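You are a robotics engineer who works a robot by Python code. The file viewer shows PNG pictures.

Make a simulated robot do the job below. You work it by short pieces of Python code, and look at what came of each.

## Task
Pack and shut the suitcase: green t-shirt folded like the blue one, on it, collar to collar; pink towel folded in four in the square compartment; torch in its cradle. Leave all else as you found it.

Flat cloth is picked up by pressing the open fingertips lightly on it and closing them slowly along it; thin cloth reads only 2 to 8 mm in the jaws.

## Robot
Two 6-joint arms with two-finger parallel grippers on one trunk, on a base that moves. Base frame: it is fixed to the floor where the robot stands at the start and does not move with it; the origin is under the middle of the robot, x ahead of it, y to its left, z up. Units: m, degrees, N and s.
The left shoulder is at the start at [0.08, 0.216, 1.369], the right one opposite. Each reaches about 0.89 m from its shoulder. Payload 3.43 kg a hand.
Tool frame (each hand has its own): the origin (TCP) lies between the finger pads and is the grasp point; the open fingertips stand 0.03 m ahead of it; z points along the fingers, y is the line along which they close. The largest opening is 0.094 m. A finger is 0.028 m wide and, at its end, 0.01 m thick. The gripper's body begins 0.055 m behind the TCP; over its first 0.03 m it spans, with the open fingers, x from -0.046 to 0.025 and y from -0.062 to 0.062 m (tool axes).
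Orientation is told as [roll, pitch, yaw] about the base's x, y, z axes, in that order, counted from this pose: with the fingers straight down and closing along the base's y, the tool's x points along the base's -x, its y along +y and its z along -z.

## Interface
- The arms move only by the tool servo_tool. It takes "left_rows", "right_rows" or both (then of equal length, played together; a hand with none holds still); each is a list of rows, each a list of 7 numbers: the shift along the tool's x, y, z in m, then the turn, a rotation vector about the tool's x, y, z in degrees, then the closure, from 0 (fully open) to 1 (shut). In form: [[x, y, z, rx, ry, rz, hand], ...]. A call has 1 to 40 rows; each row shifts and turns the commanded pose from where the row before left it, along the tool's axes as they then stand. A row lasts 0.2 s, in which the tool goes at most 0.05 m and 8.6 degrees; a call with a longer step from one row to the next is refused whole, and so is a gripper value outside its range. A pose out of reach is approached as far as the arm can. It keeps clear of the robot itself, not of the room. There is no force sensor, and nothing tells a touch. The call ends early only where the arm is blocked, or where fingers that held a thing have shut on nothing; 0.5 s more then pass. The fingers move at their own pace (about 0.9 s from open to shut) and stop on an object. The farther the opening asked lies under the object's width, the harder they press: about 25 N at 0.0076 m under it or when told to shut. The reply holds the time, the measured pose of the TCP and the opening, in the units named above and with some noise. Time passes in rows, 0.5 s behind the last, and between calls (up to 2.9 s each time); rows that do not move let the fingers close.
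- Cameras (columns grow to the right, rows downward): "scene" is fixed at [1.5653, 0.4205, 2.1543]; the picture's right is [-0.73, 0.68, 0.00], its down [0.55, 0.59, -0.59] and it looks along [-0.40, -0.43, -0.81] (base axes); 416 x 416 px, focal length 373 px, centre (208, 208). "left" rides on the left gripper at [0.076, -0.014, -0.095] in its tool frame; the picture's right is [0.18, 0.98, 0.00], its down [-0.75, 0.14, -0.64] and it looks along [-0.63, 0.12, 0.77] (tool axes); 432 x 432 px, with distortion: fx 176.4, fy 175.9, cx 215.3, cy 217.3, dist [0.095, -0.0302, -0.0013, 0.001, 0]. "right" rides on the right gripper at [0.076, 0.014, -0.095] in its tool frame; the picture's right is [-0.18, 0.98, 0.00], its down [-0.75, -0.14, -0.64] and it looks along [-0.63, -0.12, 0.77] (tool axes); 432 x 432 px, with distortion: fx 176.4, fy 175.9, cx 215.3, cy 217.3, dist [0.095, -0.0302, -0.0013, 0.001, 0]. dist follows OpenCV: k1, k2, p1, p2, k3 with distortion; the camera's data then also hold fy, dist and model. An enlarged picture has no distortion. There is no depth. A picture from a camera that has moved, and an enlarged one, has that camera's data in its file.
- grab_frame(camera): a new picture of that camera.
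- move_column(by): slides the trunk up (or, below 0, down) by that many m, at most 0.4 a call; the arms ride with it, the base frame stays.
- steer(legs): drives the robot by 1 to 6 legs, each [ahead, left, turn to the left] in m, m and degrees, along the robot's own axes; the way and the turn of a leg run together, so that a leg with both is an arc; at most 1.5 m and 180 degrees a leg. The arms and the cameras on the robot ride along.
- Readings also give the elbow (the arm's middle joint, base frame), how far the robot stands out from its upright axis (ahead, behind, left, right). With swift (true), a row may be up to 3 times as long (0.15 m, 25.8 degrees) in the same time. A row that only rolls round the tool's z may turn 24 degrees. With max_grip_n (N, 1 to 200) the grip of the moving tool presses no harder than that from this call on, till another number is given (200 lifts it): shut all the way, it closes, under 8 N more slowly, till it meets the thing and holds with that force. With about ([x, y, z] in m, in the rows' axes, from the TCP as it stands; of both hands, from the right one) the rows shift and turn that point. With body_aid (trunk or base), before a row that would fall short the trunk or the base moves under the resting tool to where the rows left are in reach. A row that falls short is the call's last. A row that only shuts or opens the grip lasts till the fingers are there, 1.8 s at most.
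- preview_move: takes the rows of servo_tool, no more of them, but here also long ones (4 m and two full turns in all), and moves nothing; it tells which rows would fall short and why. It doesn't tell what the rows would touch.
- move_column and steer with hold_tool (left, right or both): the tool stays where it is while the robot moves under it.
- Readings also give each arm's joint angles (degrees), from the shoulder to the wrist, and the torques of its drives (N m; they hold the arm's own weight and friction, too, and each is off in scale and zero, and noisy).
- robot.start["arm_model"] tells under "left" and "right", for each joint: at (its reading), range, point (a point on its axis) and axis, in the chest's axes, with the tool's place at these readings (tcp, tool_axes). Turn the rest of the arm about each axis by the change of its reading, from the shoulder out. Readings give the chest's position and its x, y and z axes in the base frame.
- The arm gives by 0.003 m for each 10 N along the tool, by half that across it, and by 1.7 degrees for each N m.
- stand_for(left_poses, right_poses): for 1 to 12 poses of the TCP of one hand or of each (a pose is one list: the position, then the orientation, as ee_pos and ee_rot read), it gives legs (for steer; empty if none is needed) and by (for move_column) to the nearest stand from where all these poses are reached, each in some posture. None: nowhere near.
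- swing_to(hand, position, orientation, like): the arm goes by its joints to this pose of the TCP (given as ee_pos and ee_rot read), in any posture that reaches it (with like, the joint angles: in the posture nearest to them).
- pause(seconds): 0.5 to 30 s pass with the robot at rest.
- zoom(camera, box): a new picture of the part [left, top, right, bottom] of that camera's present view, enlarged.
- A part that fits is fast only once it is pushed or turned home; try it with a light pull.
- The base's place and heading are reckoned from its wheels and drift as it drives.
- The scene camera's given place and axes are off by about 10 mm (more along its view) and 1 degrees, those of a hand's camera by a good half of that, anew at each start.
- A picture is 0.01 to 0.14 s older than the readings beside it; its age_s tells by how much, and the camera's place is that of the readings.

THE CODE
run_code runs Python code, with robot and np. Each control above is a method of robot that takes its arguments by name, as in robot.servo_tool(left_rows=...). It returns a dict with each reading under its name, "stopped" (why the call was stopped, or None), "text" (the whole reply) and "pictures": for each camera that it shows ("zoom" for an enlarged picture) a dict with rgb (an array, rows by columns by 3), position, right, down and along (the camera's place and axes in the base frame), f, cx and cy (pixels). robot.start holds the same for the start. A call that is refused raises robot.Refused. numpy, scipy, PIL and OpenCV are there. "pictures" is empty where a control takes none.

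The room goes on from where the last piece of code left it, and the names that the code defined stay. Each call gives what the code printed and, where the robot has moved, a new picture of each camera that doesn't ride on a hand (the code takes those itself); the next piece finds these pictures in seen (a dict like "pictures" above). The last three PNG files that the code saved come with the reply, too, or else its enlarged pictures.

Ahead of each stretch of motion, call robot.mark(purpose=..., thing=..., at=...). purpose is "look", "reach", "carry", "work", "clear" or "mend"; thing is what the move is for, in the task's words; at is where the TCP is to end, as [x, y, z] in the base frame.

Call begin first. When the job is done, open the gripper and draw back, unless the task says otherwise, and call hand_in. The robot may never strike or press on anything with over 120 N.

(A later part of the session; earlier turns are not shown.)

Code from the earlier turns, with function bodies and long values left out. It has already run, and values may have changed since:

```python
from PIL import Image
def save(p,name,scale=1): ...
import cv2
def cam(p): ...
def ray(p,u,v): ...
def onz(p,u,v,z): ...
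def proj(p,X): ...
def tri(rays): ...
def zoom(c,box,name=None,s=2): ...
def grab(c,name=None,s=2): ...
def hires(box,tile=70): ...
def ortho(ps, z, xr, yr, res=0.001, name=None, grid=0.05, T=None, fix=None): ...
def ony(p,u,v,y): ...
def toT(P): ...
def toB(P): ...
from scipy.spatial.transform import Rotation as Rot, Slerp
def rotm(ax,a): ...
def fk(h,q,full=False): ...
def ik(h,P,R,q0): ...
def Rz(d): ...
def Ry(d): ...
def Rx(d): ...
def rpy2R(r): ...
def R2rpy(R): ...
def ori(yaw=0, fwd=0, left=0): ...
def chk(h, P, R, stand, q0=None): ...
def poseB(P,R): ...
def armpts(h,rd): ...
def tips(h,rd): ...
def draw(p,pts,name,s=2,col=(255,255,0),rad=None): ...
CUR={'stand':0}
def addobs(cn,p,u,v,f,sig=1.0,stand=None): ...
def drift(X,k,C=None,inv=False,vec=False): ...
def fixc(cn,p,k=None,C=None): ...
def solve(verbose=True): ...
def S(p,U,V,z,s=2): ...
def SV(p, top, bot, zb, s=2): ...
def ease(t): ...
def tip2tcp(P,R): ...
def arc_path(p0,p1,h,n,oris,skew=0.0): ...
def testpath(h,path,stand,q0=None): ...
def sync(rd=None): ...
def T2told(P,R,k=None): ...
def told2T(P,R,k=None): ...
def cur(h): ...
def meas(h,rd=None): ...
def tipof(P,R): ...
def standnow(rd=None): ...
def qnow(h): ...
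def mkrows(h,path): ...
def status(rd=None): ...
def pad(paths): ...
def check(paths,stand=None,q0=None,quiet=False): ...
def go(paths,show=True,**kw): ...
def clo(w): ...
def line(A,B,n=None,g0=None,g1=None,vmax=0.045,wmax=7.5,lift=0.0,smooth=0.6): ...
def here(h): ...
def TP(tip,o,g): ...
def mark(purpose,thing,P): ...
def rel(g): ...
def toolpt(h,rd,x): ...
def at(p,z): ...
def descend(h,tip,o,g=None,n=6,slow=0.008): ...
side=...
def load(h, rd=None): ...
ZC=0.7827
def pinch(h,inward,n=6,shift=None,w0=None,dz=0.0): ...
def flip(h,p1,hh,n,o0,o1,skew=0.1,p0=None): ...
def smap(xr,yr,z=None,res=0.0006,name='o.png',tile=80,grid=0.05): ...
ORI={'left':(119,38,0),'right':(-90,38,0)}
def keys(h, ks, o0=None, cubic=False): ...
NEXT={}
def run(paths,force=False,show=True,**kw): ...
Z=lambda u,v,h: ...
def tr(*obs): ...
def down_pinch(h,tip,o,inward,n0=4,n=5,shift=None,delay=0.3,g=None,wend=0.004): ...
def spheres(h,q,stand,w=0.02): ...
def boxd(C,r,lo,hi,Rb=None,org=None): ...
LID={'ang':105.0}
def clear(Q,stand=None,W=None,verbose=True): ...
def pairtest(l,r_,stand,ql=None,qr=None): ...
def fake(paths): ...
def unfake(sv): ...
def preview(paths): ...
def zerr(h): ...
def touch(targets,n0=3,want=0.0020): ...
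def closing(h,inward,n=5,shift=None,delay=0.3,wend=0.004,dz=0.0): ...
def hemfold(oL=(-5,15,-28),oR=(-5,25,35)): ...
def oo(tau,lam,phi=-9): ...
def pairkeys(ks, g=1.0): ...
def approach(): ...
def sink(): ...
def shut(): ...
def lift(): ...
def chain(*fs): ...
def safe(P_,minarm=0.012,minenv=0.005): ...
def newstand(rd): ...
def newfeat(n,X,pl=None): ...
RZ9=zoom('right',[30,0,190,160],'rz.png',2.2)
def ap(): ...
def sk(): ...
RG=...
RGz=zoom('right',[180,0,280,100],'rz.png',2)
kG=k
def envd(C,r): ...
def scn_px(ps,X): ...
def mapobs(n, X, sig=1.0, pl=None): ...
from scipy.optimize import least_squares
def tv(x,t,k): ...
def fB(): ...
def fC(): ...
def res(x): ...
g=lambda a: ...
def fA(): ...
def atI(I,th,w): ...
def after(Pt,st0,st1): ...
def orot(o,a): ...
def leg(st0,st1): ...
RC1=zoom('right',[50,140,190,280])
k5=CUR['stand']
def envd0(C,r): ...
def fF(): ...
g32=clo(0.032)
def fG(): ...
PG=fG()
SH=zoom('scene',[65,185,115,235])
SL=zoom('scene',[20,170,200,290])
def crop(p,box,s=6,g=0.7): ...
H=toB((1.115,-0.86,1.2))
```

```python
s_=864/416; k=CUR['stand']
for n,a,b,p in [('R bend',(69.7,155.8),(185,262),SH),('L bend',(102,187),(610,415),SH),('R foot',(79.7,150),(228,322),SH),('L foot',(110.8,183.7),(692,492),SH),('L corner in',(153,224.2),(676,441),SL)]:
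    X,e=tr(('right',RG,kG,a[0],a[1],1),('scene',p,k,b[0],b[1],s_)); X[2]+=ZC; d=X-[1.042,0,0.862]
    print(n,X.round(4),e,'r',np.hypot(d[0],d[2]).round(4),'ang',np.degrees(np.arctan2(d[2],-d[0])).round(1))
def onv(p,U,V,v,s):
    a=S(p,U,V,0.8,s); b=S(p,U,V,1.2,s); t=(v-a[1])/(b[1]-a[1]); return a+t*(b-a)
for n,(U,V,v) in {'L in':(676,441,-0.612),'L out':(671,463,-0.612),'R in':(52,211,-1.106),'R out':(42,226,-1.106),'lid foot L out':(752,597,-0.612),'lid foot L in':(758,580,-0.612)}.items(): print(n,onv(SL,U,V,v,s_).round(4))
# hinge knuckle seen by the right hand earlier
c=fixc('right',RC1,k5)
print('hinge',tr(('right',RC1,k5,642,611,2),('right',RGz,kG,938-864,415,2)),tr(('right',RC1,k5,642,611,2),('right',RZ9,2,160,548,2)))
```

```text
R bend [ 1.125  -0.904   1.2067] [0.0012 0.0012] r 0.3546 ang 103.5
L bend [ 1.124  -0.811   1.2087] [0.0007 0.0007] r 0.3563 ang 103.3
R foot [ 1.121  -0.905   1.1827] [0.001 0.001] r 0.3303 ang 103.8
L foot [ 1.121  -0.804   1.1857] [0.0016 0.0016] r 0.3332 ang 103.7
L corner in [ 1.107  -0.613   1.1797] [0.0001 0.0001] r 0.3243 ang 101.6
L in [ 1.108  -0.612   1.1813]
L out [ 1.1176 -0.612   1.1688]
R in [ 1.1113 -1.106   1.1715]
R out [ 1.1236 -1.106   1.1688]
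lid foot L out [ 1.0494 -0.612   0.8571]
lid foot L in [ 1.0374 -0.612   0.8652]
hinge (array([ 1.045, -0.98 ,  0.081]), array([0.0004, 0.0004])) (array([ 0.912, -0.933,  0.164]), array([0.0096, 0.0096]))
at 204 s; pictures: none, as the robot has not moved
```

```python
for h in ('left','right'): print([j['range'] for j in robot.start['arm_model'][h]['joints']] if 'joints' in robot.start['arm_model'][h] else robot.start['arm_model'][h])
HINGE=np.array([1.045,0,0.864]); LID['ang']=102.0; RB=0.357
def bar(b,v=-0.858): a=np.radians(b+1.2); return np.array([1.045-RB*np.cos(a),v,0.864+RB*np.sin(a)])
def barpose(b,phi,v=-0.858,d=0.016,yaw=90):
    R_=ori(yaw,phi,0); return bar(b,v)+d*R_[:,2],R_
for h,st,v in [('left',(0.36,-0.805,-21,1.39),-0.87),('left',(0.36,-0.805,-21,1.49),-0.87),('right',(0.36,-0.805,-21,1.39),-0.87),('right',(0.38,-0.77,-23,1.39),-0.87),('right',(0.38,-0.77,-23,1.46),-0.87),('right',(0.358,-0.707,-21,1.39),-0.858)]:
    print(h,st)
    for b in (102,80,60,45,30,15,0):
        o=[]
        for phi in (10,20,30,40,50,60):
            t,R_=barpose(b,phi,v); q,e=testpath(h,[(tip2tcp(t,R_),R_)],st)
            if e[0]<0.001: o.append('%d:(%d,%d,%d,%d)'%(phi,q[0][0],q[0][1],q[0][2],q[0][4]))
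        print('  ',b,' '.join(o))
```

```text
{'at': [8.89, 29.22, 0.0, 85.72, -0.01, -114.98, -8.92], 'range': [[-107.0, 107.0], [-66.0, 124.0], [0.0, 0.0], [2.0, 147.0], [-164.0, 164.0], [-115.0, 115.0], [-172.0, 172.0]], 'point': [[0.0796, 0.2156, 0.1021], [0.0797, 0.2156, 0.0002], [0.1321, 0.2238, -0.0946], [0.2865, 0.2479, -0.298], [0.3929, 0.2646, -0.2886], [0.5864, 0.2948, -0.1975], [0.5863, 0.2948, -0.2675]], 'axis': [[-0.0003, 0.0, 1.0], [0.1545, -0.988, 0.0], [0.0, 0.0, 0.0], [0.1545, -0.988, 0.0], [-0.8958, -0.1401, -0.4219], [0.1546, -0.988, -0.0002], [0.0005, -0.0001, 1.0]], 'slides': [False, False, False, False, False, False, False], 'tcp': [0.5862, 0.2948, -0.4025], 'tool_axes': [[-1.0, 0.0004, 0.0005], [0.0004, 1.0, 0.0001], [-0.0005, 0.0001, -1.0]]}
{'at': [-5.15, 10.97, 0.0, 102.54, -0.02, -113.46, 5.16], 'range': [[-107.0, 107.0], [-66.0, 124.0], [0.0, 0.0], [2.0, 147.0], [-164.0, 164.0], [-115.0, 115.0], [-172.0, 172.0]], 'point': [[0.0796, -0.2157, 0.1021], [0.0797, -0.2157, 0.0002], [0.1003, -0.2138, -0.1065], [0.1846, -0.2062, -0.3485], [0.2921, -0.1965, -0.3419], [0.4893, -0.1788, -0.2557], [0.4894, -0.1788, -0.3257]], 'axis': [[0.0003, 0.0, -1.0], [0.0897, -0.996, 0.0], [0.0, 0.0, 0.0], [0.0897, -0.996, 0.0], [0.9132, 0.0822, 0.3991], [0.0896, -0.996, 0.0003], [0.0011, -0.0002, -1.0]], 'slides': [False, False, False, False, False, False, False], 'tcp': [0.4895, -0.1788, -0.4607], 'tool_axes': [[-1.0, 0.0003, -0.0011], [0.0003, 1.0, -0.0002], [0.0011, -0.0002, -1.0]]}
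left (0.36, -0.805, -21, 1.39)
   102 20:(-2,58,73,-113) 30:(-4,52,83,-107) 40:(-5,46,90,-100) 50:(-6,41,96,-91) 60:(-8,35,100,-80)
   80 50:(-16,29,122,-106) 60:(-18,23,125,-94)
   60 50:(-29,15,138,-110) 60:(-33,8,138,-98)
   45 50:(-42,1,141,-108) 60:(-46,-4,140,-97)
   30 40:(-48,-6,139,-111) 50:(-54,-10,137,-103) 60:(-59,-14,134,-97)
   15 20:(-43,-9,132,-112) 30:(-50,-12,132,-106) 40:(-57,-15,130,-101) 50:(-63,-17,126,-98) 60:(-68,-18,122,-96)
   0 10:(-38,-12,119,-102) 20:(-45,-14,120,-96) 30:(-53,-17,118,-92) 40:(-60,-18,115,-90)
left (0.36, -0.805, -21, 1.49)
   102 10:(-1,56,59,-106) 20:(-2,49,71,-102) 30:(-4,43,81,-96) 40:(-5,37,87,-88) 50:(-6,32,92,-78) 60:(-8,27,94,-67)
   80 30:(-11,28,111,-112) 40:(-14,22,115,-103) 50:(-16,17,118,-92) 60:(-18,12,119,-80)
   60 40:(-26,7,130,-105) 50:(-29,1,130,-94) 60:(-33,-3,129,-83)
   45 30:(-32,0,132,-110) 40:(-37,-5,132,-101) 50:(-42,-9,131,-92) 60:(-46,-13,128,-85)
   30 20:(-36,-7,127,-108) 30:(-42,-11,128,-101) 40:(-48,-14,126,-94) 50:(-54,-16,123,-90) 60:(-59,-18,119,-87)
   15 10:(-36,-11,117,-100) 20:(-43,-14,117,-94) 30:(-50,-16,116,-89) 40:(-57,-18,114,-87)
   0 10:(-38,-12,101,-84) 20:(-45,-14,101,-79) 30:(-53,-16,99,-76) 50:(-66,-15,90,-78) 60:(-72,-13,82,-82)
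right (0.36, -0.805, -21, 1.39)
   102 30:(-35,79,24,-74) 40:(-35,66,48,-76) 50:(-36,58,60,-70) 60:(-36,52,67,-61)
   80 20:(-37,58,75,-114) 30:(-38,51,85,-108) 40:(-39,46,93,-101) 50:(-40,40,99,-91) 60:(-41,34,104,-80)
   60 40:(-44,29,118,-110) 50:(-46,23,122,-98) 60:(-47,17,125,-86)
   45 40:(-49,15,129,-107) 50:(-52,8,132,-95) 60:(-54,2,133,-81)
   30 30:(-52,5,130,-109) 40:(-55,0,133,-97) 50:(-58,-6,133,-84) 60:(-61,-11,132,-71)
   15 20:(-52,-1,124,-105) 30:(-56,-6,126,-94) 40:(-59,-12,127,-82) 50:(-63,-16,126,-71) 60:(-67,-20,123,-62)
   0 10:(-50,-2,109,-98) 20:(-53,-7,113,-88) 30:(-57,-12,114,-78) 40:(-61,-16,114,-67) 50:(-66,-19,111,-59) 60:(-70,-21,107,-53)
right (0.38, -0.77, -23, 1.39)
   102 30:(-34,71,42,-84) 40:(-34,61,58,-80) 50:(-35,54,68,-73) 60:(-35,48,74,-64)
   80 30:(-37,49,91,-111) 40:(-38,43,99,-103) 50:(-38,37,105,-94) 60:(-39,31,109,-82)
   60 40:(-42,27,123,-112) 50:(-44,20,127,-100) 60:(-45,14,130,-86)
   45 40:(-47,12,134,-108) 50:(-49,5,137,-95) 60:(-51,-1,138,-80)
   30 30:(-49,2,135,-109) 40:(-52,-4,137,-96) 50:(-55,-11,138,-82) 60:(-58,-17,136,-68)
   15 20:(-49,-5,128,-105) 30:(-53,-11,131,-93) 40:(-56,-17,131,-80) 50:(-61,-22,130,-68) 60:(-65,-25,127,-57)
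   0 10:(-47,-6,114,-98) 20:(-50,-12,117,-87) 30:(-54,-17,118,-76) 40:(-59,-21,118,-64) 50:(-63,-24,115,-54) 60:(-68,-26,110,-48)
right (0.38, -0.77, -23, 1.46)
   102 30:(-34,65,40,-77) 40:(-34,56,56,-73) 50:(-35,49,65,-65) 60:(-35,43,70,-55)
   80 20:(-36,48,81,-110) 30:(-37,42,90,-103) 40:(-38,36,97,-95) 50:(-38,30,102,-84) 60:(-39,24,105,-72)
   60 30:(-41,24,115,-111) 40:(-42,18,120,-100) 50:(-44,12,123,-88) 60:(-45,6,124,-74)
   45 30:(-45,9,126,-107) 40:(-47,3,129,-95) 50:(-49,-2,130,-81) 60:(-51,-8,130,-67)
   30 20:(-46,1,124,-107) 30:(-49,-4,128,-95) 40:(-52,-10,129,-82) 50:(-55,-16,128,-69) 60:(-58,-20,126,-57)
   15 10:(-46,-3,115,-102) 20:(-49,-9,119,-91) 30:(-53,-14,120,-79) 40:(-57,-19,120,-67) 50:(-61,-23,118,-57) 60:(-65,-25,114,-49)
   0 10:(-47,-7,102,-85) 20:(-50,-12,105,-75) 30:(-54,-17,106,-64) 40:(-59,-20,104,-53) 50:(-63,-22,101,-45) 60:(-68,-23,95,-42)
right (0.358, -0.707, -21, 1.39)
   102 30:(-27,73,38,-81) 40:(-28,62,55,-79) 50:(-28,55,66,-72) 60:(-28,49,73,-62)
   80 30:(-29,49,90,-110) 40:(-30,43,98,-102) 50:(-30,37,104,-93) 60:(-31,32,108,-81)
   60 40:(-32,27,123,-111) 50:(-33,20,128,-99) 60:(-34,14,130,-85)
   45 40:(-35,11,135,-107) 50:(-37,4,138,-93) 60:(-38,-2,139,-78)
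   30 30:(-37,1,136,-108) 40:(-38,-5,139,-94) 50:(-41,-13,139,-79) 60:(-43,-19,138,-62)
   15 10:(-35,0,124,-115) 20:(-37,-6,129,-103) 30:(-39,-12,132,-90) 40:(-41,-19,133,-76) 50:(-44,-24,132,-61) 60:(-47,-28,128,-47)
   0 10:(-35,-7,114,-97) 20:(-38,-13,118,-86) 30:(-40,-18,120,-72) 40:(-43,-23,119,-59) 50:(-46,-27,117,-45) 60:(-49,-29,112,-35)
at 204 s; pictures: none, as the robot has not moved
```

```python
LTa=zoom('left',[195,25,305,135]); LTb=zoom('left',[165,190,255,280]); side([LTa,LTb],'a.png')
STa=zoom('scene',[188,180,238,230],'b.png')
```

```text
at 204 s; pictures: a.png, b.png
```

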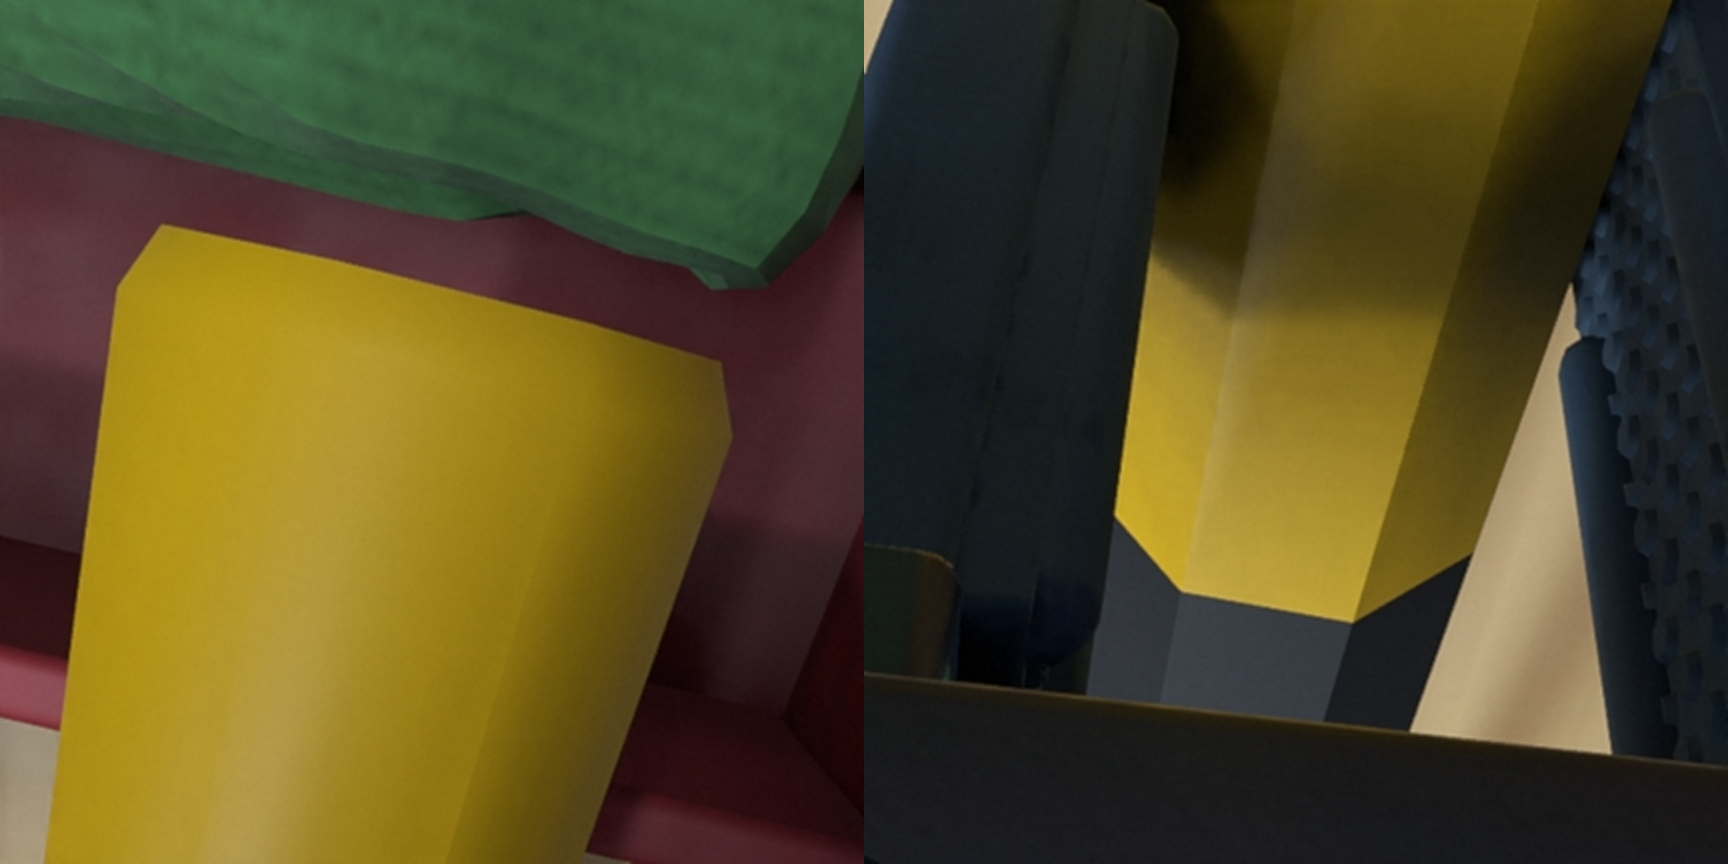

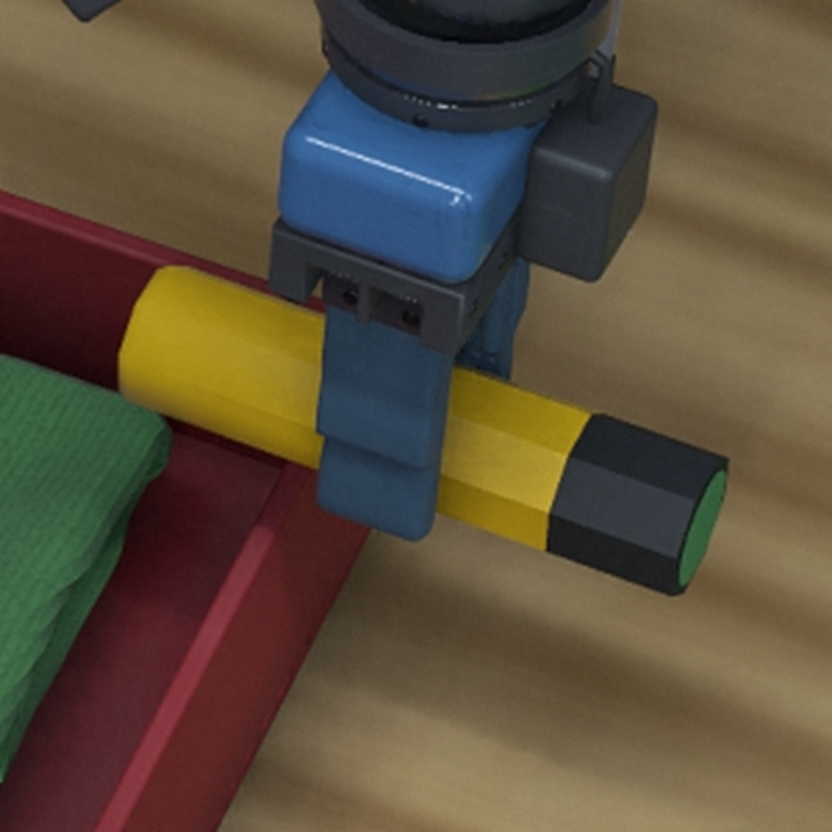

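```python
Pm,Rm=meas('left')
def tvt(x,t,k,da=0):
    # tool frame: +x toward the tail, far side is -y
    a=x[3]-da; s=a*np.tan(np.pi/8); y,z=[(a,-s),(a,s),(s,a),(-s,a),(-a,s),(-a,-s),(-s,-a),(s,-a)][k]
    return np.array([x[0],x[1],0.03+x[2]])+Rot.from_rotvec([0,x[4],x[5]]).apply([-t,-y,-z])
print(Rm.round(2))
def res(x):
    W=lambda t,k,da=0: toB(Pm+Rm@tvt(x,t,k,da)); r=[]; Lh=x[6]/2
    c=fixc('left',LTb)
    for k,p in zip([1,2,3,4],[(251,515),(318,592),(489,623),(607,553)]): r+=list(proj(c,W(Lh-0.0327,k))[0]*2-p)
    c=fixc('left',LTa)
    for k,p in zip([1,4],[(162,224),(721,362)]): r+=list(proj(c,W(-Lh,k,x[7]))[0]*2-p)
    for k,p in zip([1,4],[(118,290),(732,437)]): r+=list(proj(c,W(-Lh+x[8],k))[0]*2-p)
    c=fixc('scene',STa)
    for (t,k),p in [((Lh-0.0327,0),(547,549)),((Lh,0),(678,595)),((Lh-0.0327,2),(568,456)),((-Lh+x[8],0),(128,399))]: r+=list(proj(c,W(t,k))[0]*2-p+x[9:11])
    for sx,p in ((0.013,(321,503)),(-0.013,(427,541))): r+=list(0.3*(proj(c,toB(Pm+Rm@np.array([sx,-0.024,0.029])))[0]*2-p+x[9:11]))
    r+=list(x[9:11]*0.1)+[x[1]/0.0005,x[5]/0.005]
    return np.array(r)
s=least_squares(res,[0,0,-0.012,0.0175,0,0,0.147,0.0015,0.004,0,0],x_scale=[.001]*4+[.01,.01,.001,.001,.001,3,3]); TT=s.x; print(TT.round(4),s.fun.round(0))
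```

```text
[[-0.01 -0.98  0.18]
 [-1.    0.01  0.  ]
 [-0.   -0.18 -0.98]]
[-0.0003 -0.0015 -0.0139  0.0164  0.0297 -0.0096  0.1472  0.0014  0.0029  7.8776  9.9461] [-20. -11.  16.  15.   7.   2.  -4.  -5.  -1.   2.   0.  -2.   6.   3.  -5.  -4.  -0.   1.  -7.   3.   5.   3.   1.  -8.   3.   1.   0.   0.   1.   1.  -3.  -2.]
at 204 s; pictures: none, as the robot has not moved
```

```python
def tvt(x,t,k,da=0):
    a=x[3]-da; s=a*np.tan(np.pi/8); y,z=[(a,-s),(a,s),(s,a),(-s,a),(-a,s),(-a,-s),(-s,-a),(s,-a)][k]
    return np.array([x[0],x[1],0.03+x[2]])+Rot.from_rotvec([x[11],x[4],x[5]]).apply([-t,-y,-z])
def res(x):
    W=lambda t,k,da=0: toB(Pm+Rm@tvt(x,t,k,da)); r=[]; Lh=x[6]/2
    c=fixc('left',LTb)
    for k,p in zip([2,3,4],[(318,592),(489,623),(607,553)]): r+=list(proj(c,W(Lh-0.0327,k))[0]*2-p)
    c=fixc('left',LTa)
    for k,p in zip([1,4],[(162,224),(721,362)]): r+=list(proj(c,W(-Lh,k,x[7]))[0]*2-p)
    for k,p in zip([1,4],[(118,290),(732,437)]): r+=list(proj(c,W(-Lh+x[8],k))[0]*2-p)
    c=fixc('scene',STa)
    for (t,k),p in [((Lh-0.0327,0),(547,549)),((Lh,0),(678,595)),((Lh-0.0327,2),(568,456)),((-Lh+x[8],0),(128,399))]: r+=list(proj(c,W(t,k))[0]*2-p+x[9:11])
    for sx,p in ((0.013,(321,503)),(-0.013,(427,541))): r+=list(0.3*(proj(c,toB(Pm+Rm@np.array([sx,-0.024,0.029])))[0]*2-p+x[9:11]))
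    r+=list(x[9:11]*0.1)+[x[1]/0.0005,x[5]/0.005,(x[3]-0.0173)/0.0001]
    return np.array(r)
s=least_squares(res,[0,0,-0.012,0.0175,0,0,0.147,0.0015,0.004,0,0,0],x_scale=[.001]*4+[.01,.01,.001,.001,.001,3,3,.01]); TT=s.x; print(TT.round(4),s.fun.round(0))
```

```text
[-0.0007 -0.0008 -0.0109  0.0174  0.0015 -0.0038  0.1478  0.0018  0.003   7.0528 -1.0351 -0.0842] [ 1.  0. -1.  1.  2.  0. -0.  1.  0. -1.  1. -1. -1.  0.  1.  1. -6.  1.  2.  0.  2. -1.  3. -2.  0. -3.  1. -0. -2. -1.  1.]
at 204 s; pictures: none, as the robot has not moved
```

```python
st0=standnow(); st1=(0.36,-0.805,-21.26,st0[3])
LA_=after((0.958,-0.992,0.888),st1,st0); print(LA_)
PH={'right':keys('right',[(3,(0.80,-1.055,0.90),(0,5,3),g32),(12,(0.625,-0.975,0.895),(0,8,0),clo(0.05))]),
    'left':keys('left',[(14,LA_,oo(-10,0,90),1)])}
ok=safe(PH)
# the same joints at the next stand, and the left hand's way down into the cradle from there
_,Q=check(PH,quiet=True); print('after steer',clear({h:Q[h][-1:] for h in Q},stand=st1))
R_=ori(*oo(-7,0,90)); q,e=testpath('left',[(tip2tcp(np.array([0.984,-1.0025,0.801]),R_),R_)],st1,Q['left'][-1]); print(q.round(0),e)
print(clear({'left':q,'right':Q['right'][-1:]},stand=st1,W={'left':[0.046]}))
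```

```text
[ 0.95564524 -0.8937869   0.888     ]
right 14 ikerr 0.0001 at 0 qmin [ -12.  -16.   86.    1. -109.  -16.] qmax [  -4.   20.  130.    5. -105.   -9.] dq 5.5 step 0.03 1.6
left 14 ikerr 0.0001 at 0 qmin [ -20.  -17.   68.   -7. -107.  101.] qmax [  9.  32. 132.  -2. -92. 131.] dq 7.4 step 0.038 0.0
clear {'l_case': (0.04, 2), 'r_case': (0.024, 0)}
every row is in reach
clear {}
after steer {'arms': (0.172, 0), 'l_table': (0.177, 0), 'l_case': (0.061, 0), 'l_lid': (0.064, 0), 'l_wall': (0.175, 0), 'r_table': (0.19, 0), 'r_case': (0.087, 0), 'r_lid': (0.397, 0), 'r_wall': (0.133, 0)}
[[-19.  45.  28.  -5. -68. 131.]] [0.00009349]
clear {'l_case': (0.01, 0), 'l_lid': (0.02, 0)}
{'arms': (0.186, 0), 'l_table': (0.092, 0), 'l_case': (0.01, 0), 'l_lid': (0.02, 0), 'l_wall': (0.165, 0), 'r_table': (0.19, 0), 'r_case': (0.087, 0), 'r_lid': (0.397, 0), 'r_wall': (0.133, 0)}
at 204 s; pictures: scene
```

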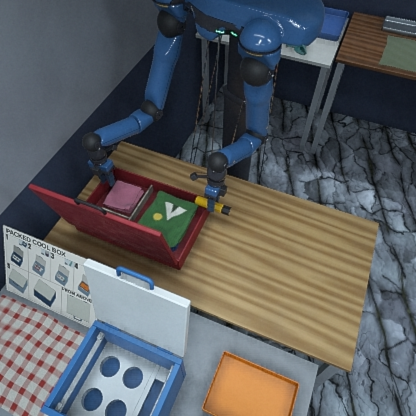

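```python
st1=(0.365,-0.805,-21.26,st0[3]); LA_=after((0.960,-0.992,0.888),st1,st0)
PH={'right':keys('right',[(3,(0.80,-1.055,0.90),(0,5,3),g32),(12,(0.62,-0.975,0.895),(0,8,0),clo(0.05))]),
    'left':keys('left',[(14,LA_,oo(-10,0,90),1)])}
if safe(PH):
    mark('carry','torch',(0.98,-1.0025,0.831))
    rd=run(PH,show=False)
    if not rd['stopped']:
        lg=leg(standnow(),st1); lg[2]=0.0; print(lg)
        rd=robot.steer(legs=[lg]); print(rd['stopped']); newstand(rd)
    status()
    L1=grab('left'); L1z=zoom('left',[110,0,380,270]); side([L1,L1z],'a.png')
```

```text
right 14 ikerr 0.0001 at 0 qmin [ -12.  -17.   86.    1. -109.  -16.] qmax [  -4.   20.  131.    5. -105.   -9.] dq 5.6 step 0.031 1.6
left 14 ikerr 0.0001 at 0 qmin [ -21.  -17.   69.   -7. -107.  101.] qmax [  9.  31. 132.  -2. -93. 131.] dq 7.3 step 0.038 0.0
clear {'l_case': (0.04, 2), 'r_case': (0.024, 0)}
every row is in reach
[0.04257313506284969, -0.08865702937008987, 0.0]
None
left tip [ 0.9606 -0.9924  0.888 ] err mm [0. 0. 0.] deg [0. 0. 0.] w 0.0354 q [-20.  31.  70.  -7. -93. 131.] tq [-0.25 19.12  7.26 -0.22  0.2  -0.15]
right tip [ 0.6284 -1.0733  0.8949] err mm [0. 0. 0.] deg [0. 0. 0.] w 0.0504 q [ -12.  -17.  131.    1. -106.   -8.] tq [ 0.68  3.41  7.03  0.03  0.05 -0.27]
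stand [  0.366  -0.807 -21.299   1.391] clock 208.4 stopped None
at 208 s; pictures: scene, a.png
```

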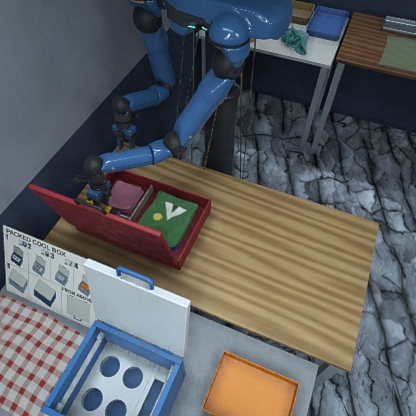

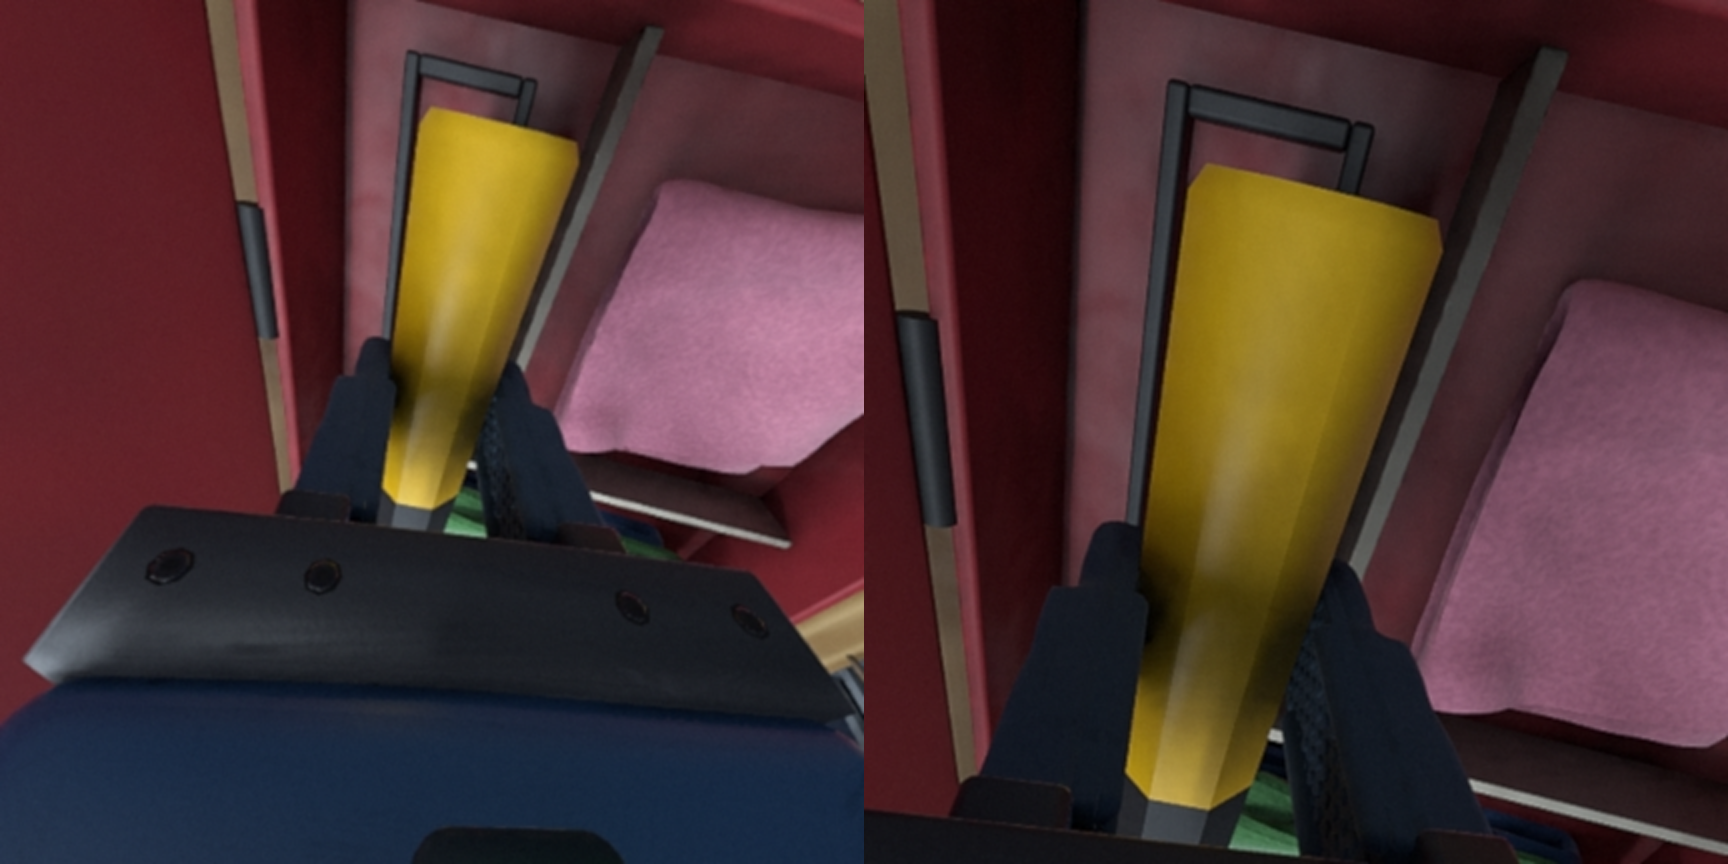

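```python
LZa=zoom('left',[190,5,340,155],'b.png')
ortho([fixc('left',L1z)],0.7975,(0.90,1.06),(-1.11,-0.93),0.0002,'a.png',0.02,T=toB)
c=fixc('left',L1z)
for n,(u,v,z) in {'FR in':(1189,116,0.7975),'NR in':(1345,151,0.7975),'FR out':(1170,80,0.7975),'NR out':(1375,126,0.7975),'div top':(1554,49,0.8267),'far wall out':(1127,520,0.7975),'hinge a':(918,315,0.864),'hinge b':(942,524,0.864)}.items(): print(n,toT(onz(c,(u-864)/2,v/2,z)).round(4))
```

```text
FR in [ 1.0007 -1.0761  0.7975]
NR in [ 0.9589 -1.0768  0.7975]
FR out [ 1.0067 -1.0819  0.7975]
NR out [ 0.9531 -1.0826  0.7975]
div top [ 0.9231 -1.0967  0.8267]
far wall out [ 1.0055 -0.9609  0.7975]
hinge a [ 1.0426 -1.0293  0.864 ]
hinge b [ 1.0421 -0.9782  0.864 ]
at 208 s; pictures: b.png, a.png
```

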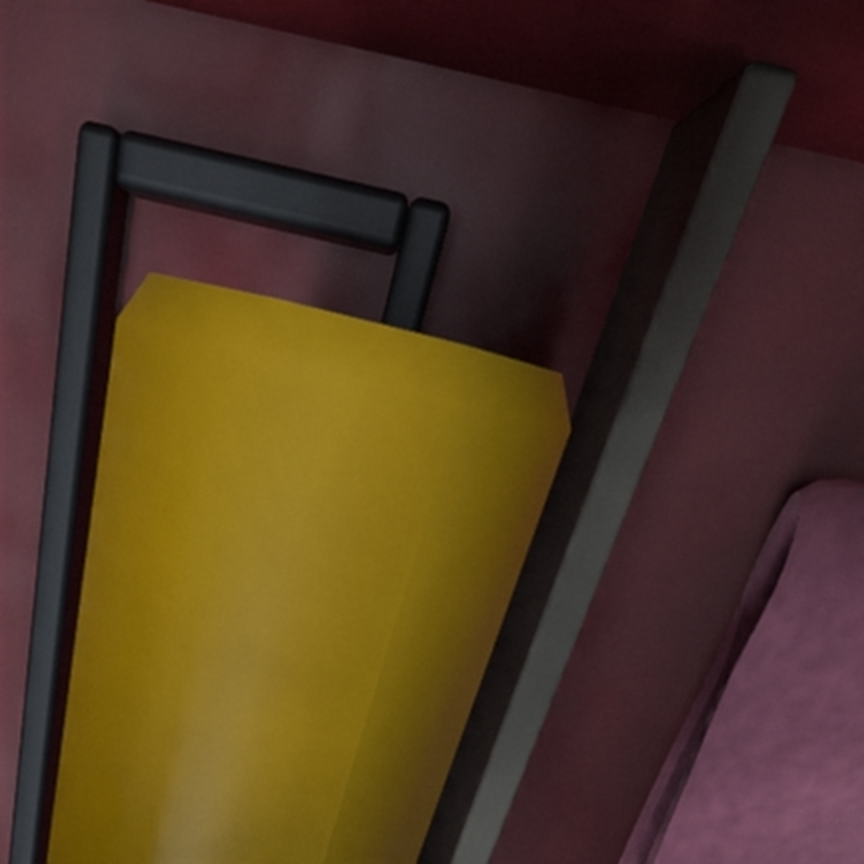

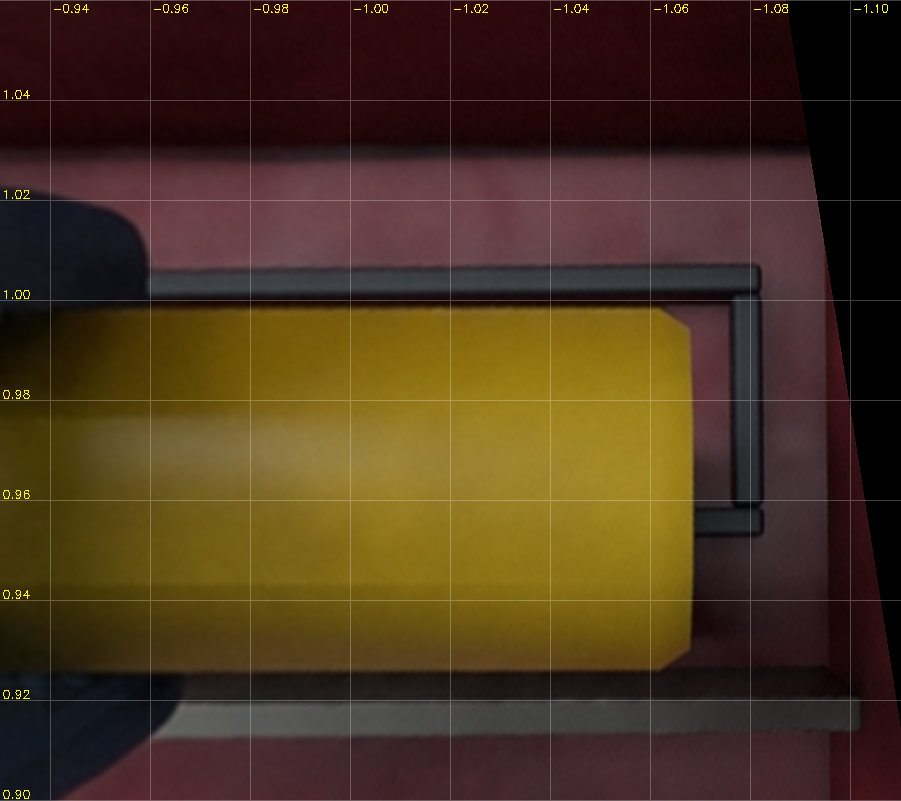

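```python
TP=np.array([0.9805,-0.9991,0.8012]); oC=oo(-7,0,90.5)
PI={'left':keys('left',[(4,TP+[-0.006,0.001,0.048],oo(-8,0,90.5),1),(7,TP+[-0.0005,0,0.014],oC,1),(10,TP,oC,1)])}
if safe(PI):
    rd=run(PI,show=False); status(); print(load('left'))
    L1=grab('left'); L1z=zoom('left',[160,10,340,190]); side([L1,L1z],'a.png')
```

```text
left 10 ikerr 0.0002 at 8 qmin [-20.  31.  37.  -7. -92. 131.] qmax [-19.  41.  68.  -5. -72. 132.] dq 4.8 step 0.014 0.7
clear {'l_case': (0.031, 9), 'l_lid': (0.023, 9)}
every row is in reach
left tip [ 0.9798 -0.9968  0.805 ] err mm [-0.7  2.3  3.8] deg [-0.   0.1 -0. ] w 0.0348 q [-19.  41.  37.  -5. -73. 132.] tq [-0.63 18.36  5.11 -0.06  0.3  -0.11]
right tip [ 0.6275 -1.0708  0.8958] err mm [-0.9  2.6  0.9] deg [-0.1 -0.1 -0. ] w 0.0504 q [ -12.  -17.  131.    1. -106.   -8.] tq [ 0.37  2.81  6.87 -0.08  0.18 -0.25]
stand [  0.364  -0.804 -21.265   1.391] clock 210.7 stopped None
(np.float64(3.6), np.float64(6.3))
at 211 s; pictures: scene, a.png
```

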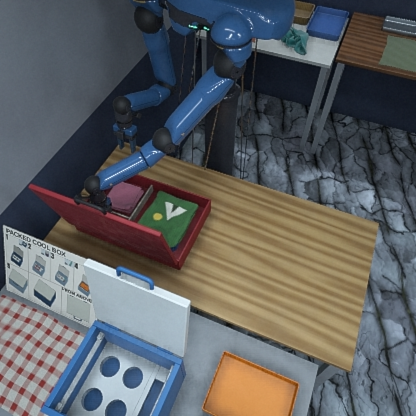

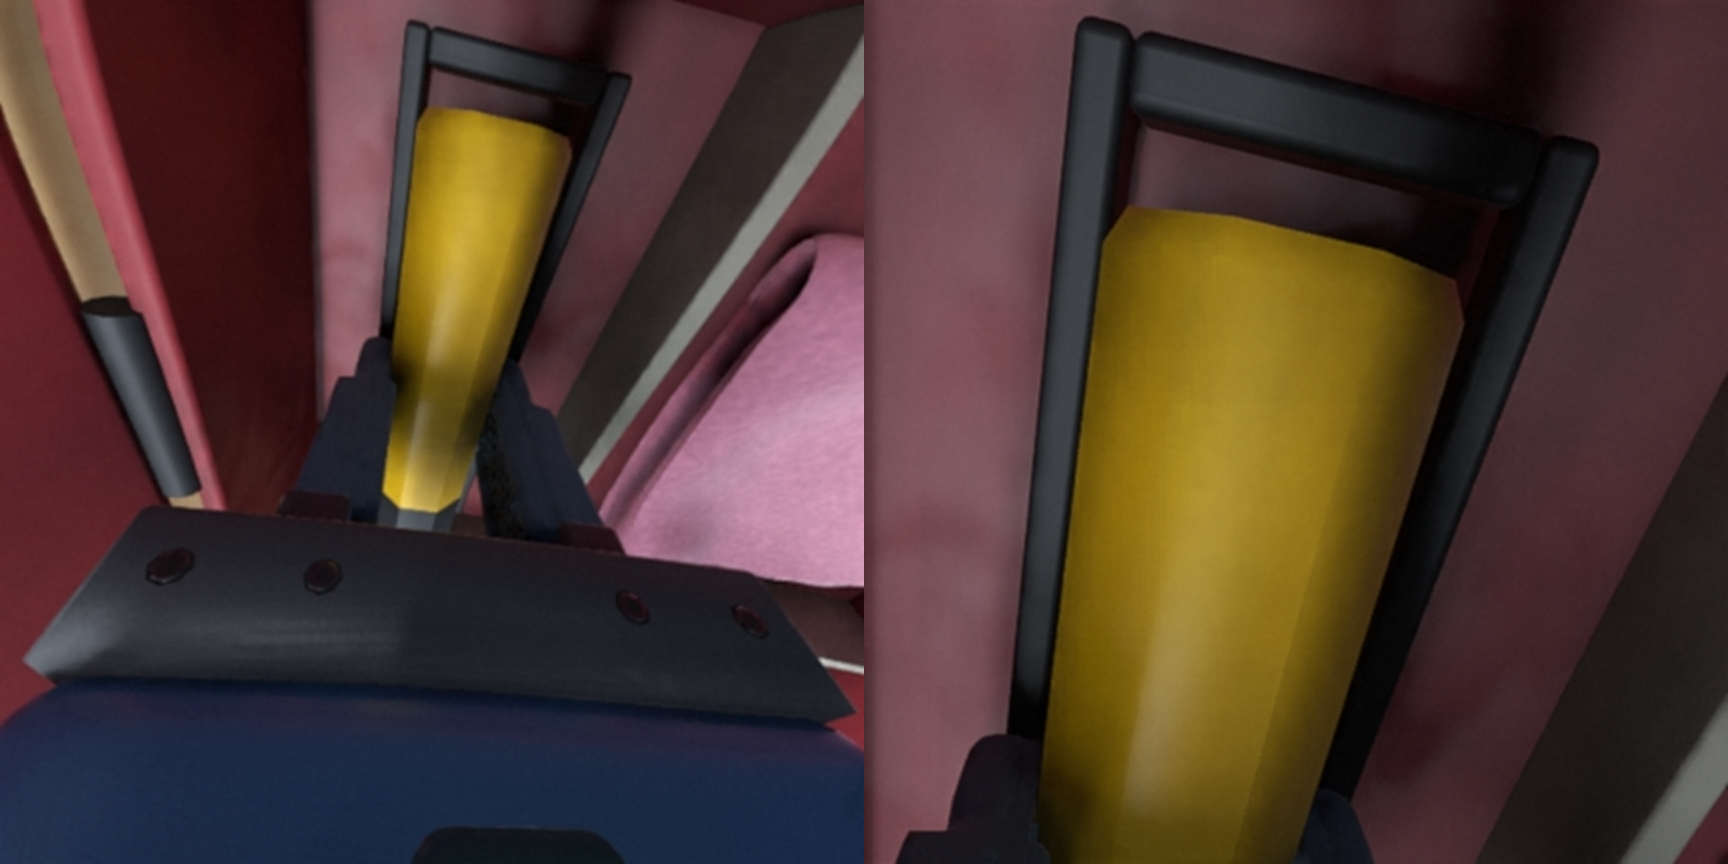

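```python
c=fixc('left',L1z); c0=fixc('left',LZa)
for n,a,b in [('FR out',(1078-864,17),(82,122)),('NR out',(1599-864,145),(450,203))]:
    print(n,tr(('left',L1z,CUR['stand'],a[0],a[1],2),('left',LZa,CUR['stand'],b[0],b[1],2)))
for z in (0.7975,0.80,0.803):
    print(z,[toT(onz(c,(u-864)/2,v/2,z)).round(4).tolist() for u,v in [(1132,110),(1518,205),(1078,17),(1599,145)]])
LTb=zoom('left',[165,190,255,280]); LTa=zoom('left',[195,25,305,135]); side([LTa,LTb],'a.png')
```

```text
FR out (array([ 1.004, -1.081,  0.028]), array([0.0005, 0.0005]))
NR out (array([ 0.953, -1.083,  0.018]), array([0.0006, 0.0006]))
0.7975 [[1.0003, -1.0778, 0.7975], [0.9585, -1.0783, 0.7975], [1.007, -1.0833, 0.7975], [0.9527, -1.0841, 0.7975]]
0.8 [[1.0, -1.0776, 0.8], [0.959, -1.0781, 0.8], [1.0065, -1.083, 0.8], [0.9533, -1.0838, 0.8]]
0.803 [[0.9995, -1.0774, 0.803], [0.9596, -1.0779, 0.803], [1.0059, -1.0827, 0.803], [0.9541, -1.0834, 0.803]]
at 211 s; pictures: a.png
```

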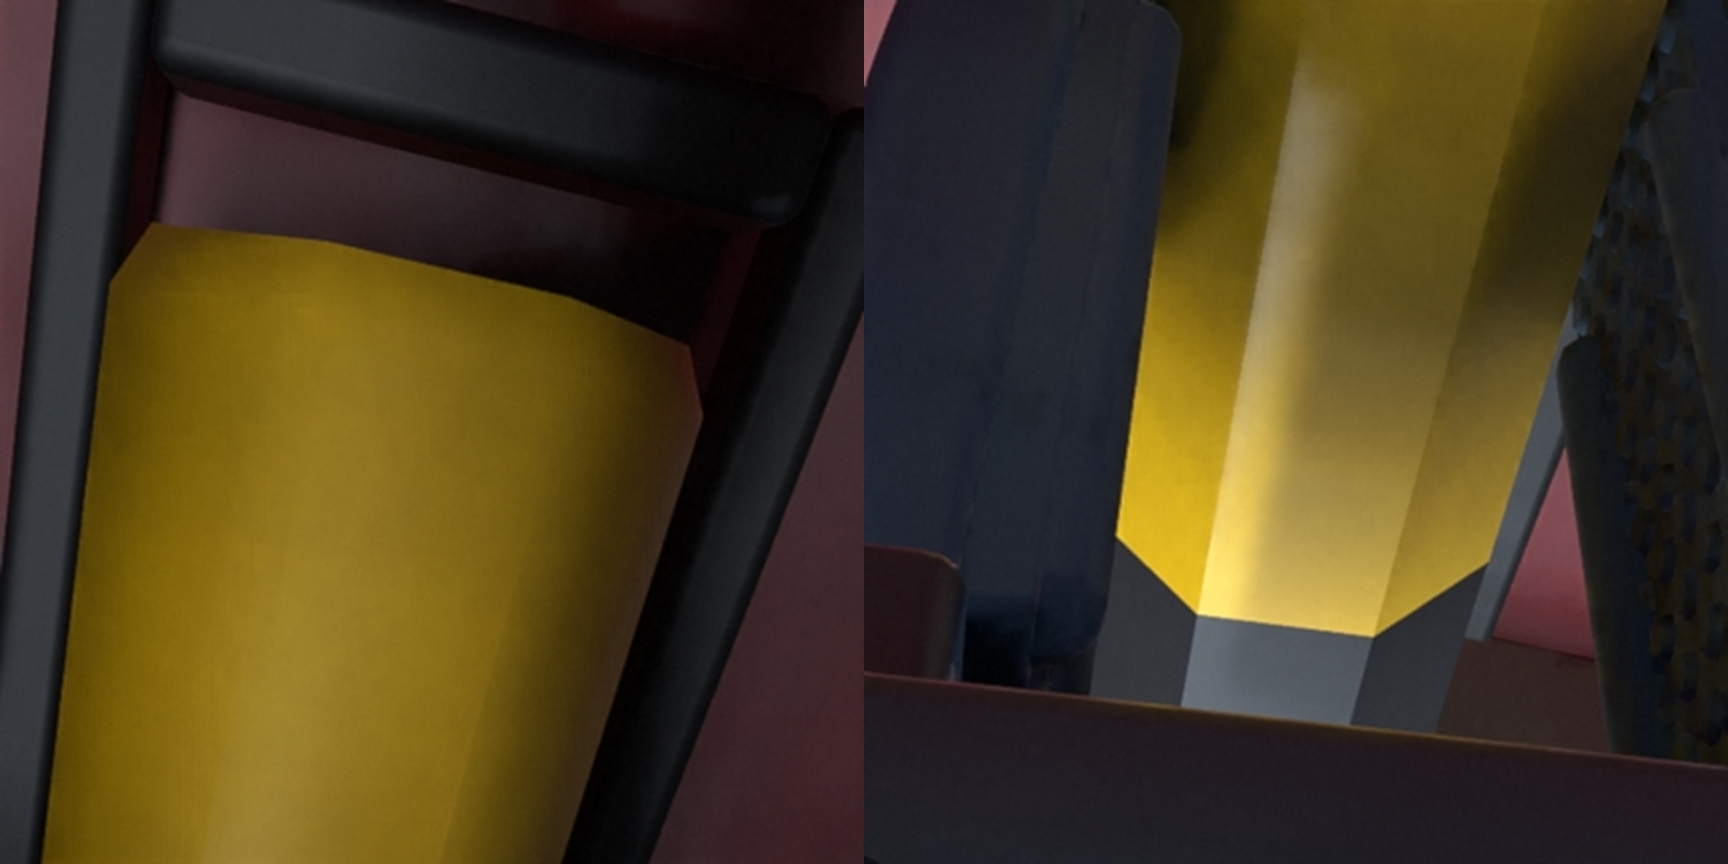

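```python
t0=tipof(*cur('left'))
PI={'left':keys('left',[(2,t0+[0,-0.002,0.005],oC,1),(3,t0+[0,-0.004,0.0045],oC,1),(5,t0+[0,-0.004,0.002],oC,1)])}
rd=run(PI,show=False); status(); print(load('left'))
L1=grab('left'); L1z=zoom('left',[160,10,340,190]); side([L1,L1z],'a.png')
LTb=zoom('left',[165,190,275,300],'b.png')
```

```text
left tip [ 0.98   -1.0009  0.805 ] err mm [-0.4  2.3  1.8] deg [-0.1  0.2  0.1] w 0.0348 q [-19.  41.  36.  -5. -72. 132.] tq [ 0.   21.26  6.11 -0.11  0.45 -0.23]
right tip [ 0.628  -1.0711  0.8957] err mm [-0.3  2.2  0.8] deg [-0.1  0.  -0. ] w 0.0504 q [ -12.  -17.  131.    1. -106.   -8.] tq [ 0.35  2.97  6.75 -0.07  0.19 -0.22]
stand [  0.365  -0.804 -21.271   1.391] clock 211.8 stopped None
(np.float64(-1.2), np.float64(3.1))
at 212 s; pictures: scene, a.png, b.png
```

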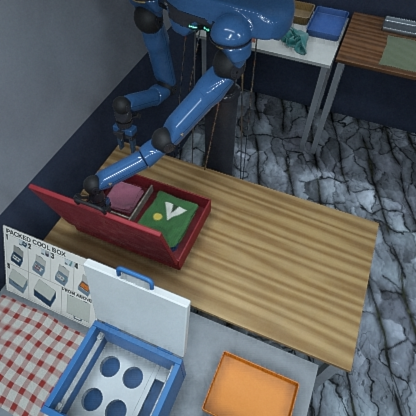

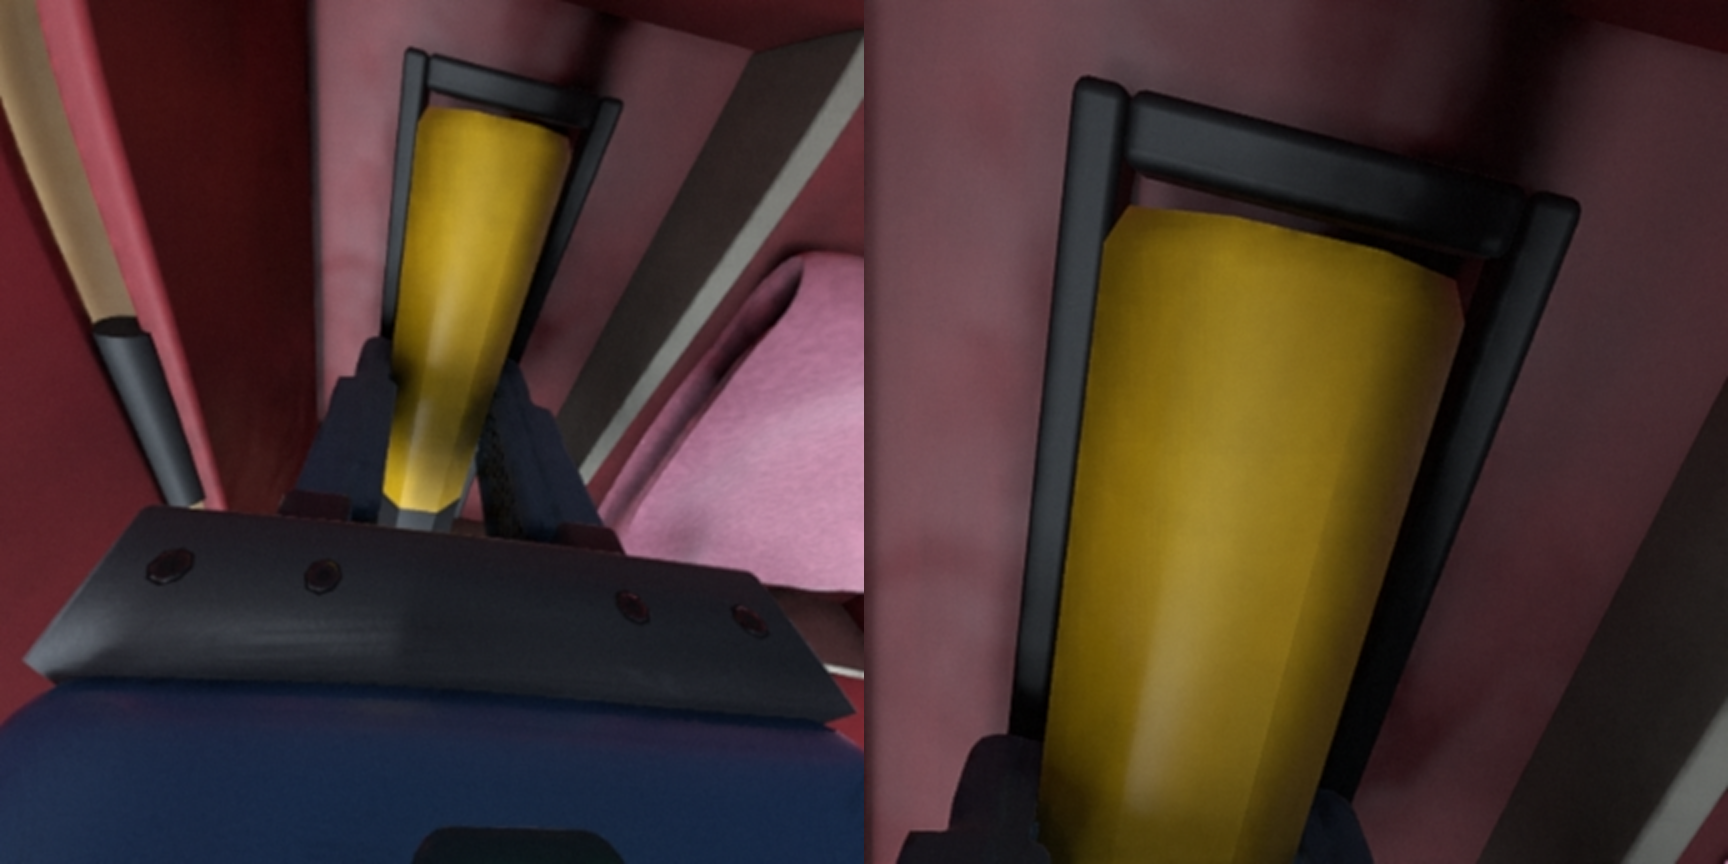

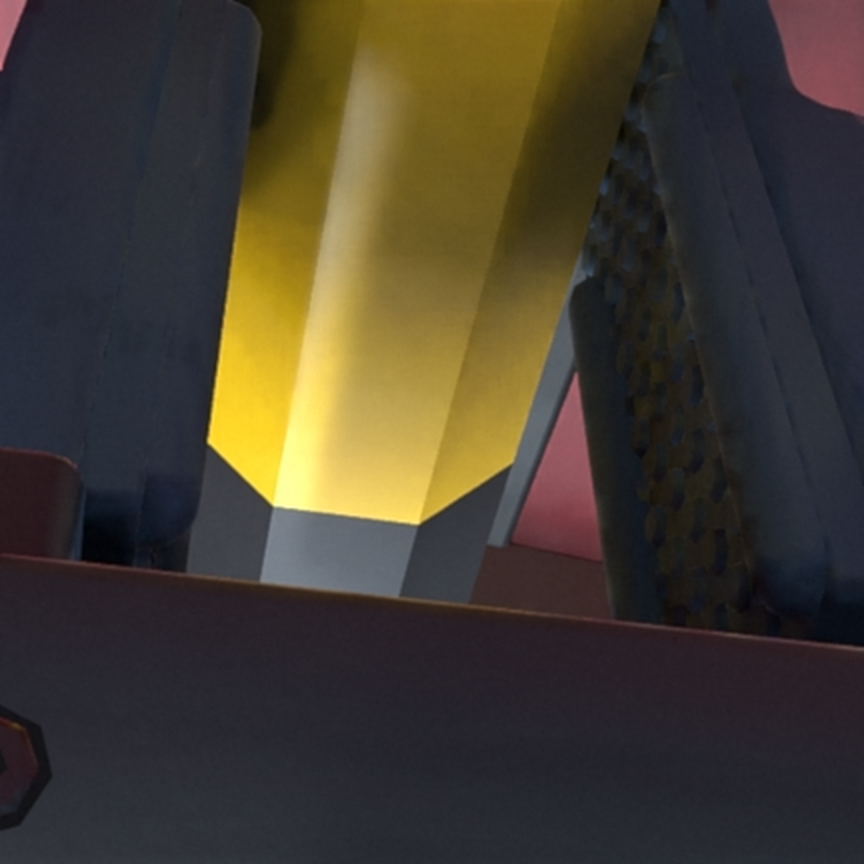

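```python
t0=tipof(*cur('left')); g44=clo(0.044)
PJ={'left':keys('left',[(1,t0+[0,0,0.001],oC,clo(0.031)),(3,t0+[0,0,0.0015],oC,clo(0.038)),(5,t0+[0,0,0.002],oC,g44),(6,t0+[0,0,0.003],oC,g44),(11,t0+[-0.014,0.006,0.065],oo(-11,0,90.5),g44)])}
if safe(PJ):
    mark('clear','torch',t0+[-0.02,0.006,0.095])
    rd=run(PJ,show=False); status()
    L1=grab('left'); L1z=zoom('left',[110,10,350,250]); side([L1,L1z],'a.png')
```

```text
left 11 ikerr 0.0001 at 0 qmin [-21.  32.  34.  -7. -88. 132.] qmax [-19.  42.  63.  -5. -71. 132.] dq 8.3 step 0.019 1.2
clear {'l_case': (0.015, 5), 'l_lid': (0.024, 4)}
every row is in reach
left tip [ 0.9665 -0.9965  0.8693] err mm [0.  0.6 1.2] deg [-0.   0.1 -0. ] w 0.0435 q [-21.  32.  64.  -7. -88. 132.] tq [-0.7  20.04  7.3  -0.15  0.19 -0.18]
right tip [ 0.6282 -1.0713  0.8954] err mm [-0.2  2.   0.5] deg [-0.1  0.  -0. ] w 0.0504 q [ -12.  -17.  131.    1. -106.   -8.] tq [ 0.45  3.    7.08 -0.05  0.12 -0.22]
stand [  0.366  -0.804 -21.271   1.391] clock 215.0 stopped None
at 215 s; pictures: scene, a.png
```

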